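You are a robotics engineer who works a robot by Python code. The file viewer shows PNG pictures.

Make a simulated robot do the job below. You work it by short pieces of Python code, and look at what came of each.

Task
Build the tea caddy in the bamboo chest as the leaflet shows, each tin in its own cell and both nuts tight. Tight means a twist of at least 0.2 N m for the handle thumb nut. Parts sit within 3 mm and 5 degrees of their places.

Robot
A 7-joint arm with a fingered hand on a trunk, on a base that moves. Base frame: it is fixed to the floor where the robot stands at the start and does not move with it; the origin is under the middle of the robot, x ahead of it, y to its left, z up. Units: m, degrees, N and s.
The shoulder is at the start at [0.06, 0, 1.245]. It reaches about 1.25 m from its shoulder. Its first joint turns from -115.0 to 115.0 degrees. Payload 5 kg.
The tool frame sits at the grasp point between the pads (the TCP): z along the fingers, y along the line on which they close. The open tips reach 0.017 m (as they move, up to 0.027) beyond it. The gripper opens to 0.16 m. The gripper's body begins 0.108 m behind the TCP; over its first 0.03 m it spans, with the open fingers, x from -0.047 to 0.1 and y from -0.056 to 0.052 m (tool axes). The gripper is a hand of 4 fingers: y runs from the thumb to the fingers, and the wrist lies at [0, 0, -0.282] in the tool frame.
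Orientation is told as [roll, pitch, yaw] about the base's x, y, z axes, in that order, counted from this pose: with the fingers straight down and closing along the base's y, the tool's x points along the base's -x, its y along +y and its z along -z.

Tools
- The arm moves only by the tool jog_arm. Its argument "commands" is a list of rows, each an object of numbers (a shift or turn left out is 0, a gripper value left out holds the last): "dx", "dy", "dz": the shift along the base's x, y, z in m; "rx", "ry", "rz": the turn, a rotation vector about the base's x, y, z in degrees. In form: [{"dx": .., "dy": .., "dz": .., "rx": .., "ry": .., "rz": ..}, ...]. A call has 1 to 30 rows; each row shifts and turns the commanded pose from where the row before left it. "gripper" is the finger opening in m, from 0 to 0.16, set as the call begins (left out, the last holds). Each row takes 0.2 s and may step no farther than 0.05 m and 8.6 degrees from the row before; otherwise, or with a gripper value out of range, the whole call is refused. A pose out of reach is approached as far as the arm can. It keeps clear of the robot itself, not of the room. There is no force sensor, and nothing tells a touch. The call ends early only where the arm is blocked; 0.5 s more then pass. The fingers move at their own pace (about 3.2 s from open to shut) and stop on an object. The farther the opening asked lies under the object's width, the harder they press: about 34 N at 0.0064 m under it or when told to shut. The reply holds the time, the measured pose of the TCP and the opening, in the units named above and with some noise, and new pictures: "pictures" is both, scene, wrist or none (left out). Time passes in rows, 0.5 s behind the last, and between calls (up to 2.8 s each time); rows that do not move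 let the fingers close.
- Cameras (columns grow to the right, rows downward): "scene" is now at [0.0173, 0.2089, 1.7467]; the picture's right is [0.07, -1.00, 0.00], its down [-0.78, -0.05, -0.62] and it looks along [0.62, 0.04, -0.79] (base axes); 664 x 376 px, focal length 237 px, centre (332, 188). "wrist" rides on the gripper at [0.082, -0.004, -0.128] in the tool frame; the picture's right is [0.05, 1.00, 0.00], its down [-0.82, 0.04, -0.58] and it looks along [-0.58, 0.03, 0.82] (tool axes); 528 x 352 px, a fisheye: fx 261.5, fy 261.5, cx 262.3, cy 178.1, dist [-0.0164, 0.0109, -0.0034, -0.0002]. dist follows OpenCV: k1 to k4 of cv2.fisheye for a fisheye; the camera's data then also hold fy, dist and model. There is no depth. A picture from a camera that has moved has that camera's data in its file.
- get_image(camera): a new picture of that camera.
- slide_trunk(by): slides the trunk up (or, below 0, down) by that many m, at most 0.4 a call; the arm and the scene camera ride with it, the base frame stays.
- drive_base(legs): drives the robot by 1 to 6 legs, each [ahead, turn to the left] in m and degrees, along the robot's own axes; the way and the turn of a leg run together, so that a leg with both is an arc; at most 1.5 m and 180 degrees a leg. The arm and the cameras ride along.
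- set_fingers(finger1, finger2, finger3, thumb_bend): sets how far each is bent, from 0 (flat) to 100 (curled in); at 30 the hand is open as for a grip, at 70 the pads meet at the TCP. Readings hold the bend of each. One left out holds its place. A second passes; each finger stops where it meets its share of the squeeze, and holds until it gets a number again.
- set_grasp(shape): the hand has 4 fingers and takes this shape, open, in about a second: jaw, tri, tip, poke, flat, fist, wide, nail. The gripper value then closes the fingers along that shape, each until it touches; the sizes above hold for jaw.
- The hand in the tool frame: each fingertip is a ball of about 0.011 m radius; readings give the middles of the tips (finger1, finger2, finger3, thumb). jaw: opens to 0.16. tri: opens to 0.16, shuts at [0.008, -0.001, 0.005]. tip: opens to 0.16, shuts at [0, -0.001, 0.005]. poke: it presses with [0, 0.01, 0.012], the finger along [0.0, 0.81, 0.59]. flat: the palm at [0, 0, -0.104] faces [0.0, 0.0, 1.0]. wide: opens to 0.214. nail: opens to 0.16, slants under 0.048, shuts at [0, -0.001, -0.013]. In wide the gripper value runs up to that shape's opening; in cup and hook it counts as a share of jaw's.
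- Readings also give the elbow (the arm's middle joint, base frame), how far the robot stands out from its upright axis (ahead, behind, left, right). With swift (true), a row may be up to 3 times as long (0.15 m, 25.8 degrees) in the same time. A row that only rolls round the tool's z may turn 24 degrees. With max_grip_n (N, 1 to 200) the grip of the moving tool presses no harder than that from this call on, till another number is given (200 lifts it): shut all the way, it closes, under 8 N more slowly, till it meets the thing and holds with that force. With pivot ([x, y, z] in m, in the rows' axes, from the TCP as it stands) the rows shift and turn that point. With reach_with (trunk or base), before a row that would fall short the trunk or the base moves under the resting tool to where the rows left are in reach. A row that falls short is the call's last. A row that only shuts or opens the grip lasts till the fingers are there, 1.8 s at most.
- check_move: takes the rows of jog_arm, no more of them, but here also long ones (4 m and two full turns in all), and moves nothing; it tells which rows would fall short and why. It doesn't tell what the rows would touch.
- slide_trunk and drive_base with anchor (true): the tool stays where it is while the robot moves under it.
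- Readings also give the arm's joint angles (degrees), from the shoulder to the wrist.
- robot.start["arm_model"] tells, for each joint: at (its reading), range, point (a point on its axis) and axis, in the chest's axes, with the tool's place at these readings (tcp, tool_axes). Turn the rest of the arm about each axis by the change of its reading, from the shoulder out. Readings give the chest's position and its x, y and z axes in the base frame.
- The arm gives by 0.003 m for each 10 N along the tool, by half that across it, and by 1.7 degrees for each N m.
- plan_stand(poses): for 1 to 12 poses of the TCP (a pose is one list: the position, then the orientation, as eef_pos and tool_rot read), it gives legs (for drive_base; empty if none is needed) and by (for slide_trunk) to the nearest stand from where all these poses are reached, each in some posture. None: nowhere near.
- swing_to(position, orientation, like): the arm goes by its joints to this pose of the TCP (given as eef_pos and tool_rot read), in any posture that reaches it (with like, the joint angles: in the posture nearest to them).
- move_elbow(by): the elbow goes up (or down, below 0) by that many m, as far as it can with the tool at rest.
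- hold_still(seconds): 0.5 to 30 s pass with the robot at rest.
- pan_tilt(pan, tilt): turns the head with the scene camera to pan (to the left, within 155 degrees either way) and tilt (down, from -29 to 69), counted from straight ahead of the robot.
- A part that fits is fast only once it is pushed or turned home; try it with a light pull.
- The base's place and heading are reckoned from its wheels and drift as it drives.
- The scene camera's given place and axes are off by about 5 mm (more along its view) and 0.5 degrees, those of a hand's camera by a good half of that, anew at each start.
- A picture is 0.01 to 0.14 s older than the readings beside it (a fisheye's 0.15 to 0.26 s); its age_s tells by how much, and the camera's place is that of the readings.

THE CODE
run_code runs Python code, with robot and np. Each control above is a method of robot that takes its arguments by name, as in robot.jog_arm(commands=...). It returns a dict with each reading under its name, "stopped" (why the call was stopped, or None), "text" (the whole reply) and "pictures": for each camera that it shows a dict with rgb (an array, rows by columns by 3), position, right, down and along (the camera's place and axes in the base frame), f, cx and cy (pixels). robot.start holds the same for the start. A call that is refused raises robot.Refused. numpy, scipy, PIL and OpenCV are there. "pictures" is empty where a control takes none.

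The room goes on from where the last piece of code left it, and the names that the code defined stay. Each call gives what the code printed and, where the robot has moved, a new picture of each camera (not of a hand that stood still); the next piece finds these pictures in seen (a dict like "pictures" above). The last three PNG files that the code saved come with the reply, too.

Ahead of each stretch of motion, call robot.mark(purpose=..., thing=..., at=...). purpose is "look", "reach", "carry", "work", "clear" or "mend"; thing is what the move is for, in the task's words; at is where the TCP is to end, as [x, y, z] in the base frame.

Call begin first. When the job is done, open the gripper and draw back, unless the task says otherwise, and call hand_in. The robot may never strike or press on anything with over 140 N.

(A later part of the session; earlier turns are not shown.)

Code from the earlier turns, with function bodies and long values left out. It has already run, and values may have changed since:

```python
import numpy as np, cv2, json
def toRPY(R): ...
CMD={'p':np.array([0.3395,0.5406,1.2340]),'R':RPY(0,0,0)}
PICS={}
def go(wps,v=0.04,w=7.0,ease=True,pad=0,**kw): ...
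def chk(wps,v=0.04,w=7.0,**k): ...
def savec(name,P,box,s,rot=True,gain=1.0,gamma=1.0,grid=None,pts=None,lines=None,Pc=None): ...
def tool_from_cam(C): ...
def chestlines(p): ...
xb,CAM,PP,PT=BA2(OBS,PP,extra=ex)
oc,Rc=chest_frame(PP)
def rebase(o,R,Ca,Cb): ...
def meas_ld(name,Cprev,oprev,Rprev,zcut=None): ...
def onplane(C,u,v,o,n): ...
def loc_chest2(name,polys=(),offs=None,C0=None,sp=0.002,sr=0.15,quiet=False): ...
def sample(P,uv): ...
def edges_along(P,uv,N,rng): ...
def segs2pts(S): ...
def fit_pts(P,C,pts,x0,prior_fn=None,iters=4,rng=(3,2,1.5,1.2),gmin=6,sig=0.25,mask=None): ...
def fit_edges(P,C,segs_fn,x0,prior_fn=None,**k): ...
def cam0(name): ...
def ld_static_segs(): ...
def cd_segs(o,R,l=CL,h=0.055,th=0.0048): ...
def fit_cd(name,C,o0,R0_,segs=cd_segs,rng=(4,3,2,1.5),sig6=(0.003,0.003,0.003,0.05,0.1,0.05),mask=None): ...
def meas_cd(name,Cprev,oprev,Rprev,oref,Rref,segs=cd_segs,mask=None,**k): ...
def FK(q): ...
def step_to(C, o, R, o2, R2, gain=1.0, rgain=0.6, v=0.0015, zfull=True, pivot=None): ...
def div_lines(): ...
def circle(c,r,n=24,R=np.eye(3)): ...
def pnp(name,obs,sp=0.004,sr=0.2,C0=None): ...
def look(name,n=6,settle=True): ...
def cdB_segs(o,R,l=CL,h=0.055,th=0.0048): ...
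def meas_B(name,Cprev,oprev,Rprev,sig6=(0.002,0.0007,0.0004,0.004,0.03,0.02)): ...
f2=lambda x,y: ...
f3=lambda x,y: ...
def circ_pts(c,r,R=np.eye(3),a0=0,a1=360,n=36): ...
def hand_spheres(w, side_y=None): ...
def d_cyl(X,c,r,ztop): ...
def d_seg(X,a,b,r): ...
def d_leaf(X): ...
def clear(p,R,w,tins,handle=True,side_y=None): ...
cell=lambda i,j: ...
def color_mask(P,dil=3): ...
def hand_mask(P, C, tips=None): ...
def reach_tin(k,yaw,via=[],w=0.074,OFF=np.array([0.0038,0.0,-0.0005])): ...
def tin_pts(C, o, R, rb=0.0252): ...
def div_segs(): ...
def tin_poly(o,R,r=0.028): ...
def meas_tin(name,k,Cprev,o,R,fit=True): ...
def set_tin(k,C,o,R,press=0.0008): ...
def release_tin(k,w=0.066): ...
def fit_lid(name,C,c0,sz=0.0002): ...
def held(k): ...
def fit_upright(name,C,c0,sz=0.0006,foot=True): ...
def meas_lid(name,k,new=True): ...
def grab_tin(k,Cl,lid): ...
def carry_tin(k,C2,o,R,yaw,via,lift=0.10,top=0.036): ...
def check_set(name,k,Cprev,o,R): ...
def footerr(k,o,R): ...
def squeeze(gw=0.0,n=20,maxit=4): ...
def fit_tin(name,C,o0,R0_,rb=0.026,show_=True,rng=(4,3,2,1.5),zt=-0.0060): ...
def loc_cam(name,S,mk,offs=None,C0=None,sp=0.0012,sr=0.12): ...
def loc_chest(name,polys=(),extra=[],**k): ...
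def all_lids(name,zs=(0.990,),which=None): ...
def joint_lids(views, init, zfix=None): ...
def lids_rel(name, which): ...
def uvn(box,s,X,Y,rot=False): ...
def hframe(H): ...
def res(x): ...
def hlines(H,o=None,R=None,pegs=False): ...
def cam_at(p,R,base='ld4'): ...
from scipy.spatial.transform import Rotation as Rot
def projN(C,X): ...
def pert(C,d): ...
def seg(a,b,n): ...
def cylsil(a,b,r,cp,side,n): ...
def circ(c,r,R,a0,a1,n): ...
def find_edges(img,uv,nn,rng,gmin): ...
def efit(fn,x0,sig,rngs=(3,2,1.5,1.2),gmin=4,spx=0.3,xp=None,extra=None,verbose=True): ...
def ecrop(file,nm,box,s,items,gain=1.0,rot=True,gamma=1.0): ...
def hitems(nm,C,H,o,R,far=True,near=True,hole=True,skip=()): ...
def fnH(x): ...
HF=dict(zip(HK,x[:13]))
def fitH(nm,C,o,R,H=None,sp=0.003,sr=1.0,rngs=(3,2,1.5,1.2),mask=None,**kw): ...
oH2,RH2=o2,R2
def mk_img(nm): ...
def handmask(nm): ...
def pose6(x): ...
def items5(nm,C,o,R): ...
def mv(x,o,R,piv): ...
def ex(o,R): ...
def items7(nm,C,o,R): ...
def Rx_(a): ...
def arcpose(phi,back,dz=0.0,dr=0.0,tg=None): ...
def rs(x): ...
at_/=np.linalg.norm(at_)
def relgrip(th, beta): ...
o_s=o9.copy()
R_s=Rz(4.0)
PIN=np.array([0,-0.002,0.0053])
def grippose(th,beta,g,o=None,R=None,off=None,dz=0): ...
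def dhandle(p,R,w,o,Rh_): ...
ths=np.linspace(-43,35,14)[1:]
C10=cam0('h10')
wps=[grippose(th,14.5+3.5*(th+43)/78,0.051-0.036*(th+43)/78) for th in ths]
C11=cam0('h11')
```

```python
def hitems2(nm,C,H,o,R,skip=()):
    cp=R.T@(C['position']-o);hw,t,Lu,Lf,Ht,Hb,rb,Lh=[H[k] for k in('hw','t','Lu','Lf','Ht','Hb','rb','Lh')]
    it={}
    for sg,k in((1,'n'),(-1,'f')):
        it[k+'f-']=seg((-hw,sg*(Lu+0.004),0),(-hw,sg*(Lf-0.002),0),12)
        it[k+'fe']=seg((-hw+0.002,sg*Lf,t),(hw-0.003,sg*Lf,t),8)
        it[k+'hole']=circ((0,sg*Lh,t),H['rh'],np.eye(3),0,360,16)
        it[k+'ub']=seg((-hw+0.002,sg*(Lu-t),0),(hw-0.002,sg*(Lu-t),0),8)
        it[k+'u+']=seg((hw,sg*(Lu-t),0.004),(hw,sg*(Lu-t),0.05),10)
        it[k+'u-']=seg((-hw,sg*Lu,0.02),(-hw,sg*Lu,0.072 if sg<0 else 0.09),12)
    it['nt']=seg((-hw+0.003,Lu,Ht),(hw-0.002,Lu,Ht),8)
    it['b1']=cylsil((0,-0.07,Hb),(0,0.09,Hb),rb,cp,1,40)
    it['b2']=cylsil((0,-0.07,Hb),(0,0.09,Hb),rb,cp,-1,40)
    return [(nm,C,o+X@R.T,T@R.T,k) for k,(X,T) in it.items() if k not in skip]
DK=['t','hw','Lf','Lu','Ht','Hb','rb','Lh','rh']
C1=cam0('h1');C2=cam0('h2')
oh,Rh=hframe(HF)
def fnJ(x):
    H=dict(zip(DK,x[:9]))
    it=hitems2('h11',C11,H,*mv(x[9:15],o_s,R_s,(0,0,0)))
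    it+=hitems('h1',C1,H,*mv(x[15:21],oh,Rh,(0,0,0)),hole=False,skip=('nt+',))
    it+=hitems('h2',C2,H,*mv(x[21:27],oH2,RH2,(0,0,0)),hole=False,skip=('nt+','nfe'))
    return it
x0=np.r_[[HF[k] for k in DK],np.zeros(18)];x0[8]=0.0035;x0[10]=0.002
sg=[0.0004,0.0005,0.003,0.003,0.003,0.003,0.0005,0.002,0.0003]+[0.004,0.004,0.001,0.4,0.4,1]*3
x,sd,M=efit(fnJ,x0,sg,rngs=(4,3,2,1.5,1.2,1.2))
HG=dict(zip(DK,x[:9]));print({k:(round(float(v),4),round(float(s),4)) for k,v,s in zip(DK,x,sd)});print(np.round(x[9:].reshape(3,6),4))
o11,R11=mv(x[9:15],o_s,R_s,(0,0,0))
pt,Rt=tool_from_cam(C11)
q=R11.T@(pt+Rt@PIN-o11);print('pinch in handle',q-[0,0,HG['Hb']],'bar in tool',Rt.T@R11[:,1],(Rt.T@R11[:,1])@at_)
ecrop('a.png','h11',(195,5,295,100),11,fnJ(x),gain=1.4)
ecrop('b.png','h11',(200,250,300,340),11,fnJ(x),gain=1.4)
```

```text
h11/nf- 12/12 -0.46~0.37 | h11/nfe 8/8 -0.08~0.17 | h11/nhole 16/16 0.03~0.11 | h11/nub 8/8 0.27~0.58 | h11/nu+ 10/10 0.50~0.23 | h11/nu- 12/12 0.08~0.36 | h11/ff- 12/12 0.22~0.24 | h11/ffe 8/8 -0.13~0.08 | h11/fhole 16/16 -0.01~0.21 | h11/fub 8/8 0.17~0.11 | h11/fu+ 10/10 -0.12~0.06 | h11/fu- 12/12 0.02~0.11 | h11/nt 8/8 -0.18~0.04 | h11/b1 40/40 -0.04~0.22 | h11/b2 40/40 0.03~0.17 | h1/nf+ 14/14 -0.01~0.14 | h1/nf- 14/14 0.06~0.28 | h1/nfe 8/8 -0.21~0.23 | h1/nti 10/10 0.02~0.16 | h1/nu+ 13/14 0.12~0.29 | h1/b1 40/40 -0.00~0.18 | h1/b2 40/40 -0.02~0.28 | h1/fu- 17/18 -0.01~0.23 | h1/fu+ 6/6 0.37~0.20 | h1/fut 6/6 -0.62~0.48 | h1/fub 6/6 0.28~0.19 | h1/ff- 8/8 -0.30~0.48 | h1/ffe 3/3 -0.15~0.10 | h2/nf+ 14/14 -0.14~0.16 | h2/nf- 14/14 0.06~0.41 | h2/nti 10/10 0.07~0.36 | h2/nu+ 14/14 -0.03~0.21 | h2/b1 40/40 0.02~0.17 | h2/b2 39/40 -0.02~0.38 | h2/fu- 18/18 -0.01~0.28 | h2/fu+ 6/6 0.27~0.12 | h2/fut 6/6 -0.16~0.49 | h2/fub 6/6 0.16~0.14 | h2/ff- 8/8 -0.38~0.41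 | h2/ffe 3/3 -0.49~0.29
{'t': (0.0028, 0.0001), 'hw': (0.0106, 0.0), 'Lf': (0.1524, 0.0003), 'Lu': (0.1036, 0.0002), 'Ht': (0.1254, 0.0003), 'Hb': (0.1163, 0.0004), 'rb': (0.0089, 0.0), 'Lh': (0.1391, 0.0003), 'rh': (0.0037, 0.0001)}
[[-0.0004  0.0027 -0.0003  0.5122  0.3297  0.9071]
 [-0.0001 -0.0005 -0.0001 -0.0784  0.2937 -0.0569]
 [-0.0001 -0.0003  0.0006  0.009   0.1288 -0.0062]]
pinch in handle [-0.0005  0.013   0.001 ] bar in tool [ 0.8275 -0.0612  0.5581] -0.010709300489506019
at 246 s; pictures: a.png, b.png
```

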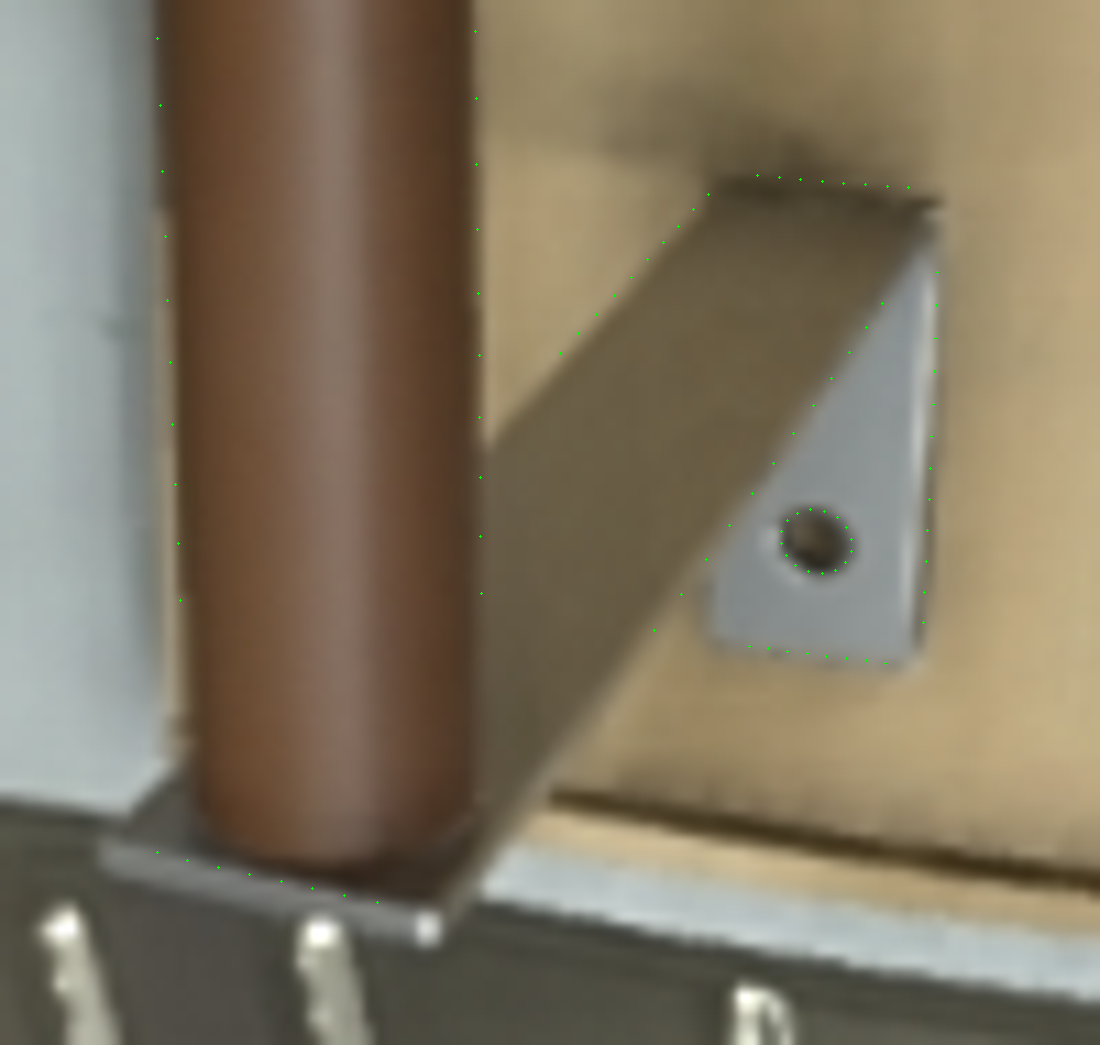

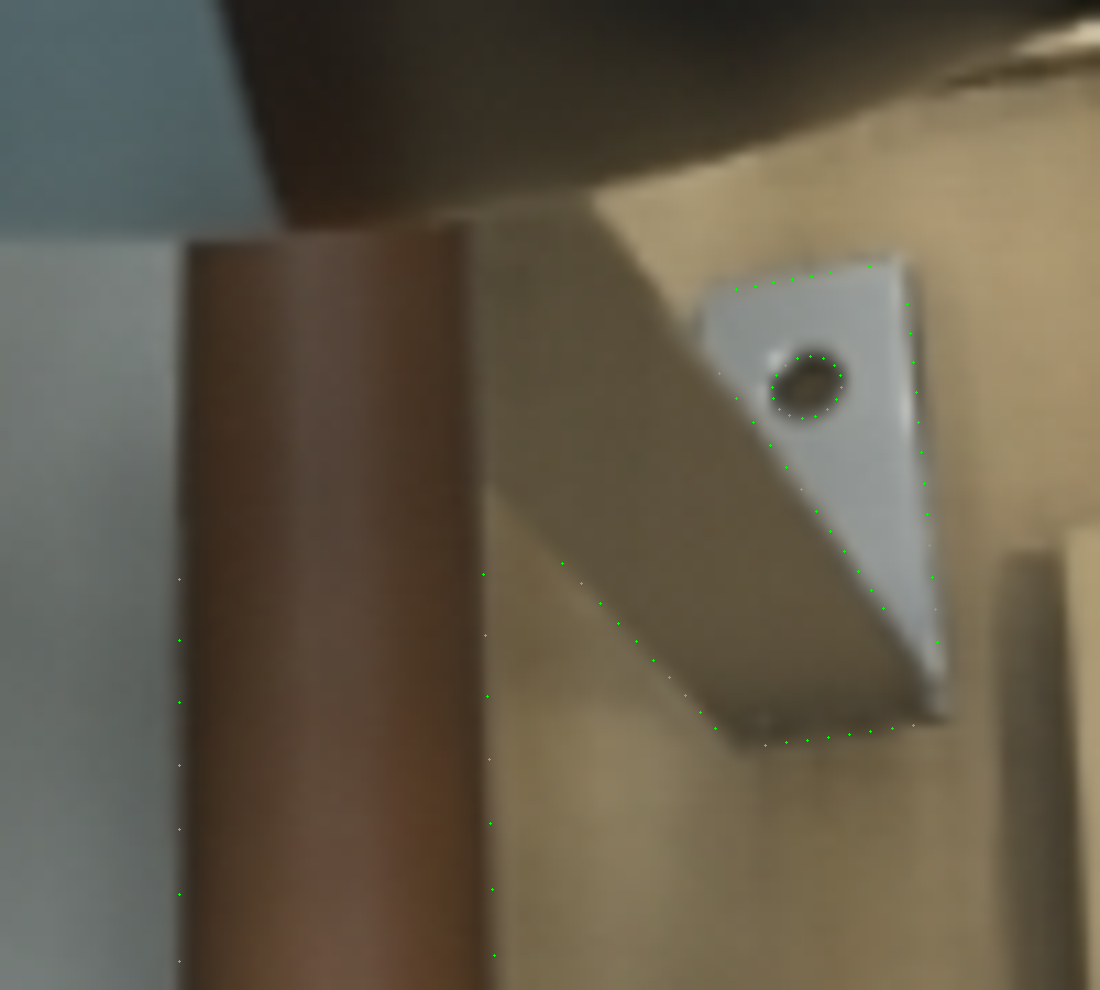

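```python
robot.mark(purpose='reach',thing='handle',at=(CMD['p']+[0,0,-0.001]).tolist())
r=go([(CMD['p']+[0,0.001,-0.001],None)],v=0.002,ease=False)
r=squeeze(0.0,8)
look('h12');C12=cam0('h12')
HG.update(Ht=0.1268)
def hitems3(nm,C,H,o,R,skip=()):
    it=hitems2(nm,C,H,o,R,skip=tuple(skip)+('nt',))
    X,T=seg((-H['hw']+0.003,H['Lu']-H['t'],H['Ht']),(H['hw']-0.002,H['Lu']-H['t'],H['Ht']),8)
    return it+[(nm,C,o+X@R.T,T@R.T,'nt')]
def fitH2(nm,C,o,R,sp=0.003,sr=2.0,rngs=(4,3,2,1.5,1.2),skip=(),verbose=True):
    m=handmask(nm);piv=(0,0.014,HG['Hb'])
    keep=[~m(projN(C,X))&(projN(C,X)[:,1]<314+0.17*np.clip(262-projN(C,X)[:,0],0,60)) for _,_,X,_,_ in hitems3(nm,C,HG,o,R,skip)]
    def f2(x): return [(a,b,X[k],T[k],l) for (a,b,X,T,l),k in zip(hitems3(nm,C,HG,*mv(x,o,R,piv),skip),keep) if k.any()]
    x,sd,M=efit(f2,np.zeros(6),[sp]*3+[sr]*3,rngs=rngs,verbose=verbose)
    o2,R2=mv(x,o,R,piv);pt,Rt=tool_from_cam(C)
    print('dx',np.round(x[:3]*1000,2),np.round(x[3:],2),'sd',np.round(sd[:3]*1000,2),np.round(sd[3:],2))
    print('euler zxy',np.round(Rot.from_matrix(R2).as_euler('ZXY',degrees=True),2),'pinch',np.round(R2.T@(pt+Rt@PIN-o2)-[0,0,HG['Hb']],4),'bar in tool',np.round(Rt.T@R2[:,1],3))
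    return o2,R2,f2(x)
o12,R12,it=fitH2('h12',C12,o11,R11,rngs=(6,4,3,2,1.5,1.2))
ecrop('a.png','h12',(100,0,440,352),3,it,gain=1.3)
```

```text
t 246.4 pos [0.7101, 0.403, 1.0272] rot [26.9, 33.1, -73.8] w 0.0475 | err mm [-1.1  1.9  0.4] | q [10.7, 47.3, 43.7, 111.2, -13.0, 0.7, 18.8] | stopped None
t 248.8 pos [0.7102, 0.403, 1.0274] rot [26.7, 33.1, -73.9] w 0.0104 | err mm [-1.   1.9  0.6] | q [10.8, 47.3, 43.7, 111.3, -13.0, 0.7, 18.8] | stopped None
[[0.0298, 0.0068, 0.0064], [-0.0001, 0.016, 0.0059], [-0.0288, 0.0092, 0.0051], [0.0007, -0.0215, 0.0042]]
h12/nf- 12/12 -0.34~0.32 | h12/nfe 8/8 -0.09~0.23 | h12/nhole 16/16 0.03~0.19 | h12/nub 7/8 0.06~0.60 | h12/nu+ 10/10 0.23~0.23 | h12/nu- 12/12 -0.17~0.40 | h12/ff- 12/12 0.41~0.17 | h12/ffe 8/8 0.07~0.09 | h12/fhole 16/16 0.01~0.13 | h12/fub 8/8 0.07~0.13 | h12/fu+ 10/10 -0.18~0.12 | h12/fu- 12/12 -0.16~0.10 | h12/b1 24/24 0.08~0.23 | h12/b2 35/35 -0.04~0.17 | h12/nt 8/8 0.14~0.08
dx [-0.31  1.65 -2.11] [-0.44 -0.62 -0.51] sd [0.05 0.16 0.11] [0.06 0.03 0.03]
euler zxy [ 4.39  0.05 -0.3 ] pinch [0.0006 0.0127 0.0007] bar in tool [ 0.82  -0.063  0.569]
at 249 s; pictures: scene, wrist, a.png
```

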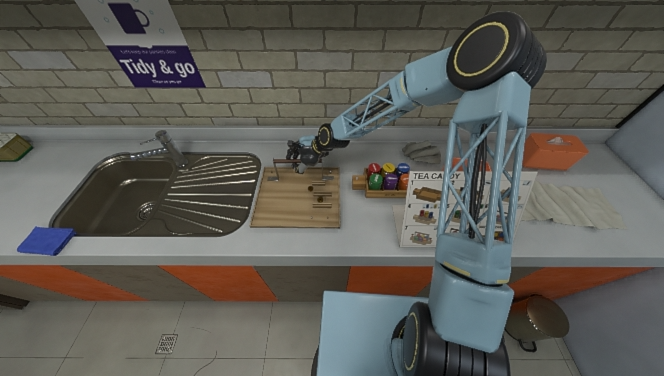

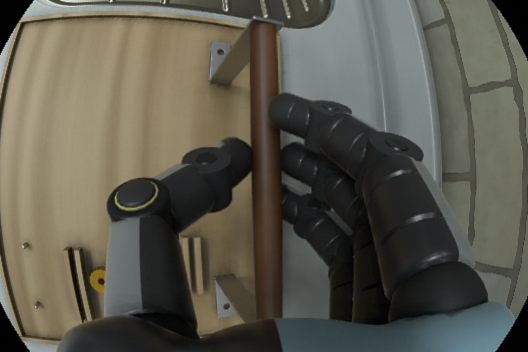

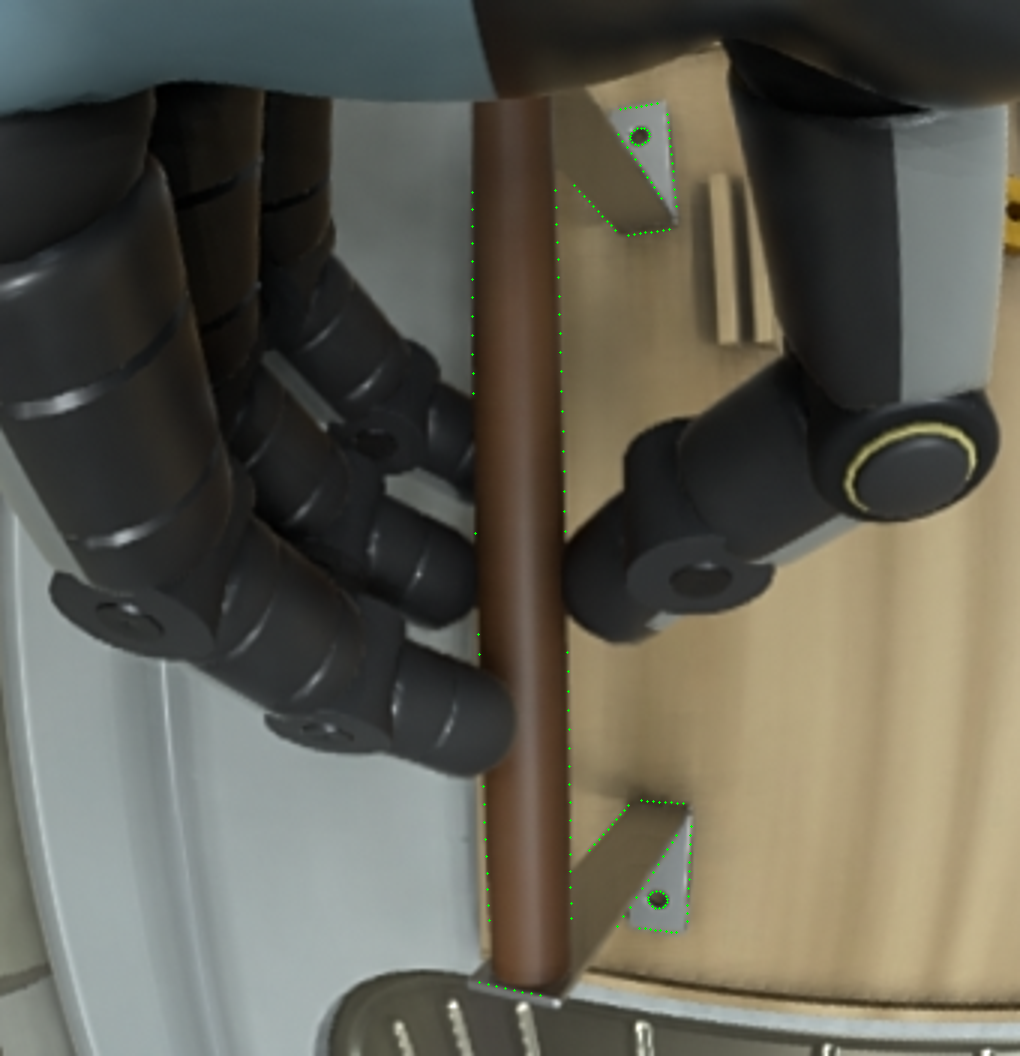

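```python
robot.mark(purpose='carry',thing='handle',at=(oc+Rc@np.array([0,0.013,HG['Hb']+0.03])).tolist())
r=go([(CMD['p']+[0,0,0.028],None)],v=0.006)
look('h13');C13=cam0('h13')
o13,R13=rebase(o12,R12,C12,C13)
o13,R13,it=fitH2('h13',C13,o13,R13,rngs=(8,6,4,3,2,1.5,1.2),sr=3)
print(PICS['h13']['reading']['fingertips'])
ecrop('a.png','h13',(100,0,440,352),3,it,gain=1.3)
```

```text
t 250.9 pos [0.7121, 0.4036, 1.055] rot [26.8, 33.1, -73.9] w 0.0087 | err mm [0.9 2.5 0.2] | q [11.9, 45.1, 45.4, 111.1, -12.2, 3.0, 19.2] | stopped None
h13/nf- 12/12 -0.03~0.24 | h13/nfe 8/8 0.09~0.17 | h13/nhole 16/16 -0.24~0.28 | h13/nub 7/8 0.41~0.12 | h13/nu+ 8/10 0.22~0.24 | h13/nu- 12/12 -0.26~0.36 | h13/ff- 12/12 0.25~0.24 | h13/ffe 8/8 -0.35~0.38 | h13/fhole 16/16 -0.11~0.35 | h13/fub 8/8 -0.12~0.09 | h13/fu+ 8/10 -0.01~0.08 | h13/fu- 12/12 0.03~0.18 | h13/b1 25/25 0.16~0.17 | h13/b2 34/34 -0.09~0.19 | h13/nt 8/8 0.04~0.07
dx [ 0.12 -0.14 -0.1 ] [-0.17 -0.41  2.32] sd [0.05 0.16 0.11] [0.06 0.04 0.03]
euler zxy [ 6.84 -0.39 -0.52] pinch [0.0004 0.0129 0.0008] bar in tool [ 0.824 -0.102  0.557]
[[0.0302, 0.0063, 0.0074], [-0.0001, 0.016, 0.0059], [-0.0299, 0.0081, 0.0059], [0.0007, -0.0215, 0.0042]]
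at 251 s; pictures: scene, wrist, a.png
```

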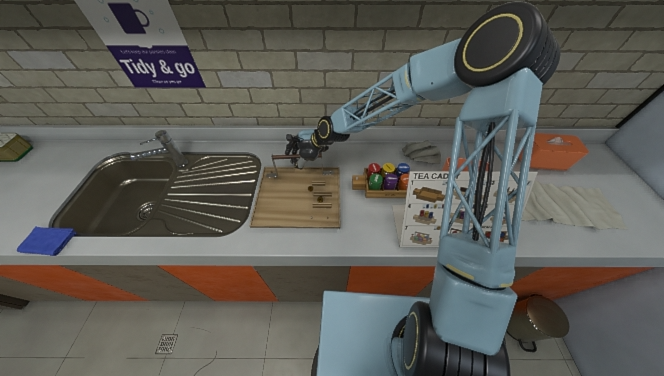

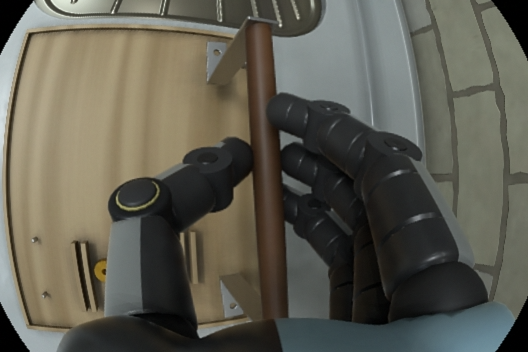

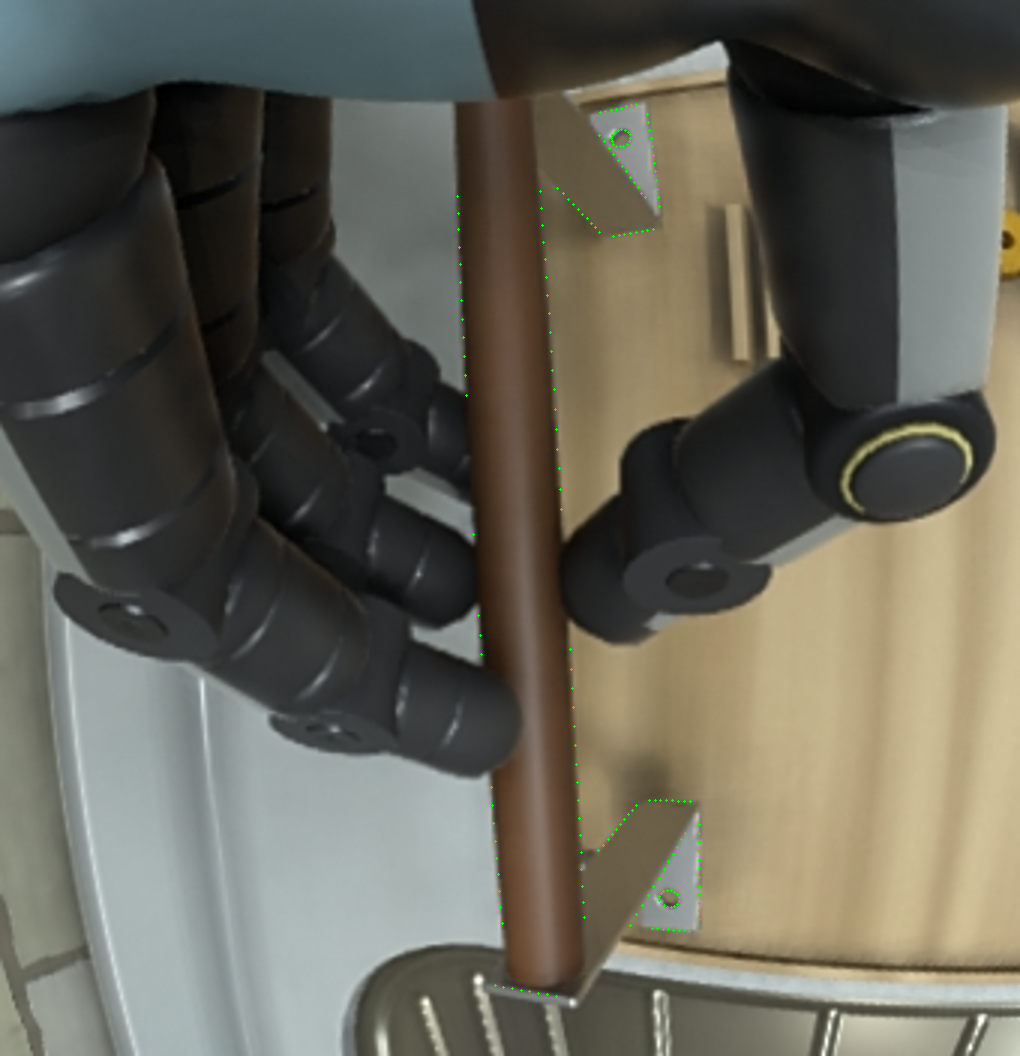

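```python
def hand_for(o_des,R_des,o,R,C):
    """commanded pose that takes the held handle from (o,R) to (o_des,R_des)"""
    pt,Rt=tool_from_cam(C);Q=R_des@R.T
    pt2=o_des+Q@(pt-o)
    return CMD['p']+(pt2-pt),Q@CMD['R']
pt,Rt=tool_from_cam(C13);print('off',pt-CMD['p'])
pA,RA=hand_for(oc+[0,0,0.068],Rc,o13,R13,C13)
pB,RB=hand_for(oc+[0,0,0.036],Rc,o13,R13,C13)
p0=CMD['p'].copy()
wps=[(np.array([p0[0]-0.002,p0[1]-0.02,pA[2]-0.02]),None),(np.array([p0[0]-0.004,p0[1]-0.08,pA[2]]),RA),(pA+[0,0.02,0],RA),(pA+[0,0,-0.008],RA),(pB,RB)]
print(pA,pB,toRPY(RB))
for p,R in wps[1:]:print(clear(p+[0.004,0,0],R,0.014,{},False))
print(clear(pB+[0.004,0,-0.036],RB,0.014,{},False),clear(pB+[0.004,0,-0.036],RB,0.05,{},False))
chk(wps)
```

```text
off [ 0.0043  0.0009 -0.0008]
[0.6989 0.0059 1.1374] [0.6989 0.0059 1.1054] [ 26.2608  33.5227 -77.4288]
(215, 'leaf')
(60, 'leaf')
(56, 'leaf')
(46, 'leaf')
(35, 'leaf') (35, 'leaf')
7 every row is in reach
fingertips at the last pose, as now bent (base frame): [[0.701, 0.036, 1.12], [0.716, 0.011, 1.108], [0.713, -0.014, 1.089], [0.681, 0.011, 1.096]]
at 251 s; pictures: scene, wrist
```

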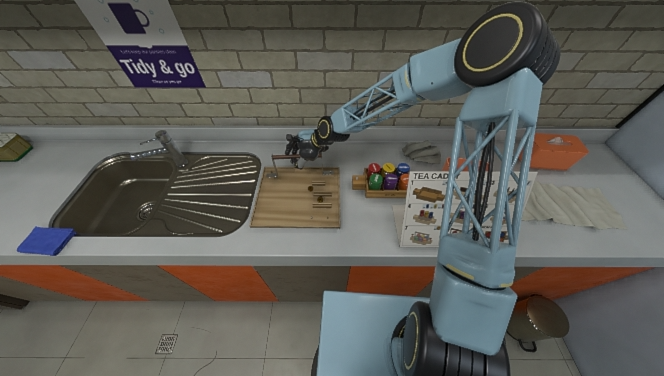

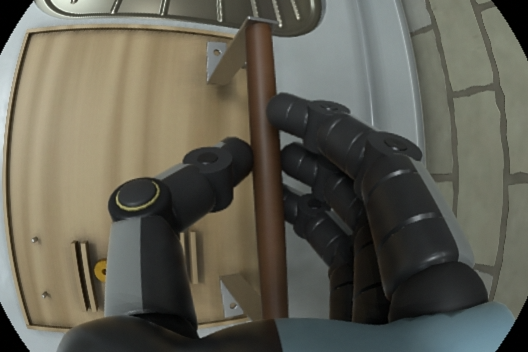

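```python
wps=[(np.array([p0[0]-0.002,p0[1]-0.02,pA[2]-0.02]),None),(np.array([p0[0]-0.004,p0[1]-0.08,pA[2]+0.003]),RA),(pA+[0,0.03,0.002],RA),(pA+[0,0,-0.008],RA)]
r=go(wps,v=0.025,w=3)
look('h14');C14=cam0('h14')
o14,R14=rebase(o13,R13,C13,C14)
o14,R14,it=fitH2('h14',C14,o14,R14,rngs=(5,4,3,2,1.5,1.2),sr=2)
print(PICS['h14']['reading']['fingertips'],PICS['h14']['reading']['elbow'])
ecrop('a.png','h14',(100,0,440,352),3,it,gain=1.3)
savec('b.png',PICS['h14'],(100,0,440,352),3,lines=chestlines(PP),Pc=C14,gain=1.3)
```

```text
t 255.7 pos [0.6981, 0.0091, 1.1285] rot [26.3, 33.5, -77.3] w 0.009 | err mm [-0.8  3.2 -0.9] | q [67.8, 49.8, 71.0, 116.9, -14.7, 27.4, -4.6] | stopped None
h14/nf- 12/12 -0.06~0.73 | h14/nfe 5/8 0.07~0.07 | h14/nhole 16/16 -0.06~0.44 | h14/nub 8/8 0.05~0.17 | h14/nu+ 10/10 0.29~0.05 | h14/nu- 11/12 -1.21~0.54 | h14/ff- 12/12 0.31~0.25 | h14/ffe 8/8 -0.22~0.08 | h14/fhole 16/16 -0.16~0.19 | h14/fub 8/8 -0.08~0.08 | h14/fu+ 10/10 -0.21~0.07 | h14/fu- 12/12 0.15~0.09 | h14/b1 25/25 0.14~0.15 | h14/b2 33/35 -0.09~0.57 | h14/nt 8/8 0.05~0.10
dx [ 0.12 -0.16 -0.11] [-1.81 -0.62 -2.7 ] sd [0.05 0.17 0.11] [0.06 0.04 0.03]
euler zxy [ 1.   -1.77 -0.54] pinch [0.0003 0.013  0.0009] bar in tool [ 0.799 -0.07   0.597]
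[[0.0294, 0.0072, 0.0066], [-0.0001, 0.016, 0.0059], [-0.0291, 0.0059, 0.0043], [0.0007, -0.0215, 0.0042]] [0.2444, -0.3442, 1.5595]
at 256 s; pictures: scene, wrist, a.png, b.png
```

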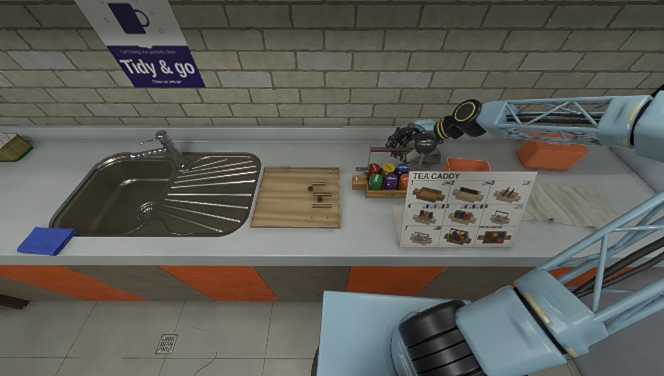

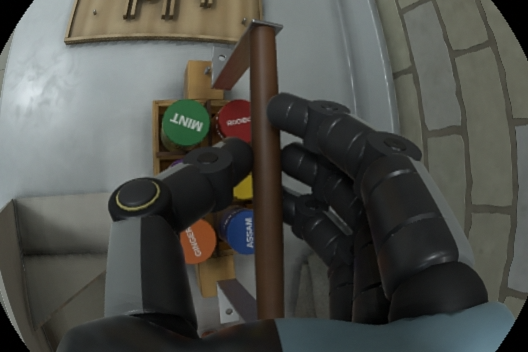

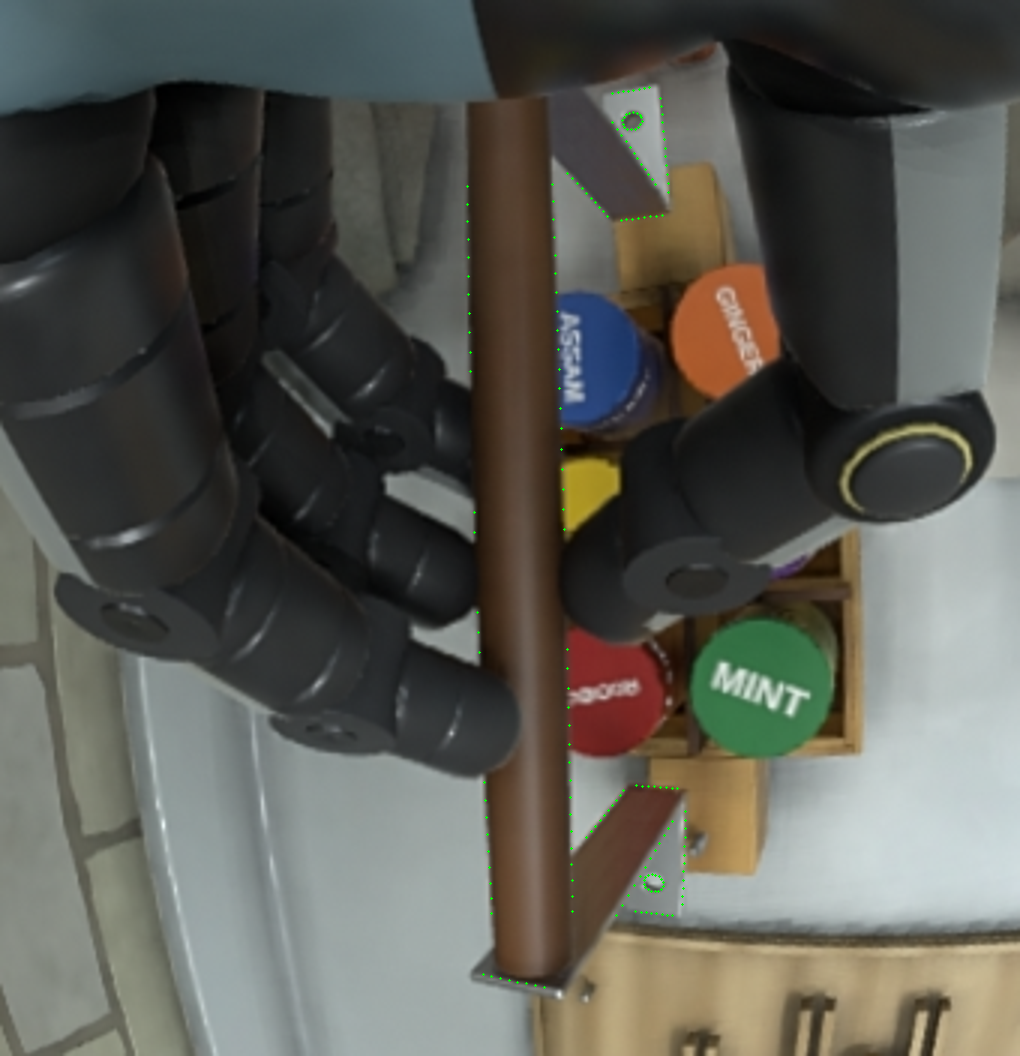

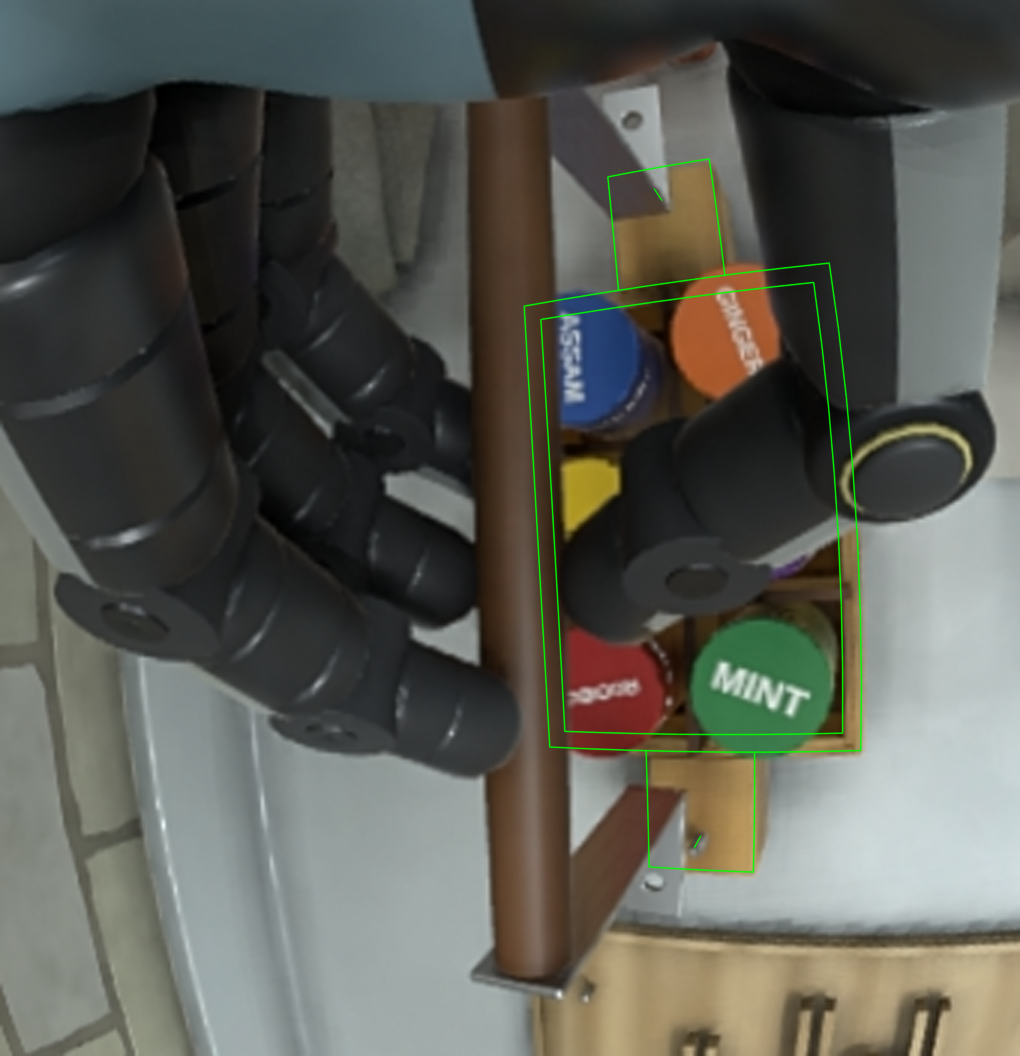

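```python
print(PP)
ecrop('a.png','h14',(145,35,255,125),10,[],gain=1.3)
ecrop('b.png','h14',(175,235,265,335),10,[],gain=1.3)
ecrop('c.png','fix3',(200,70,280,150),12,[],gain=1.3)
```

```text
{'cx': np.float64(0.7034634522398131), 'cy': np.float64(-0.0029264862450777075), 'cyaw': np.float64(3.4987547882799634), 'z0': np.float64(0.9011440821545103), 'H': np.float64(0.04566358528717781), 'a': np.float64(0.09979746906063916), 'b': np.float64(0.06834573808338738), 't': np.float64(0.007711239600826315), 'bl': np.float64(0.1557163190822513), 'bw': np.float64(0.023598737623656392), 'bz': np.float64(0.04552232859953983), 'sd': np.float64(0.13899225887920555), 'sh': np.float64(0.013320410917714784), 'g': np.float64(0.031597047926548424), 'ldx': np.float64(0.6888510541050611), 'ldy': np.float64(0.3170060084485367), 'tyaw': np.float64(2.977370971459268), 'ldl': np.float64(0.0954923023548235), 'dtop': np.float64(0.9613466621736821), 'dbot': np.float64(0.9063159538421786), 'ax': np.float64(0.6305629604192937), 'ay': np.float64(0.28121683299105693), 'bx': np.float64(0.5708839333789896), 'by': np.float64(0.27786295543952055), 'cl': np.float64(0.06392429298970288), 'ctop': np.float64(0.9610238238143015), 'th': np.float64(0.004717020559300928)}
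at 256 s; pictures: a.png, b.png, c.png
```

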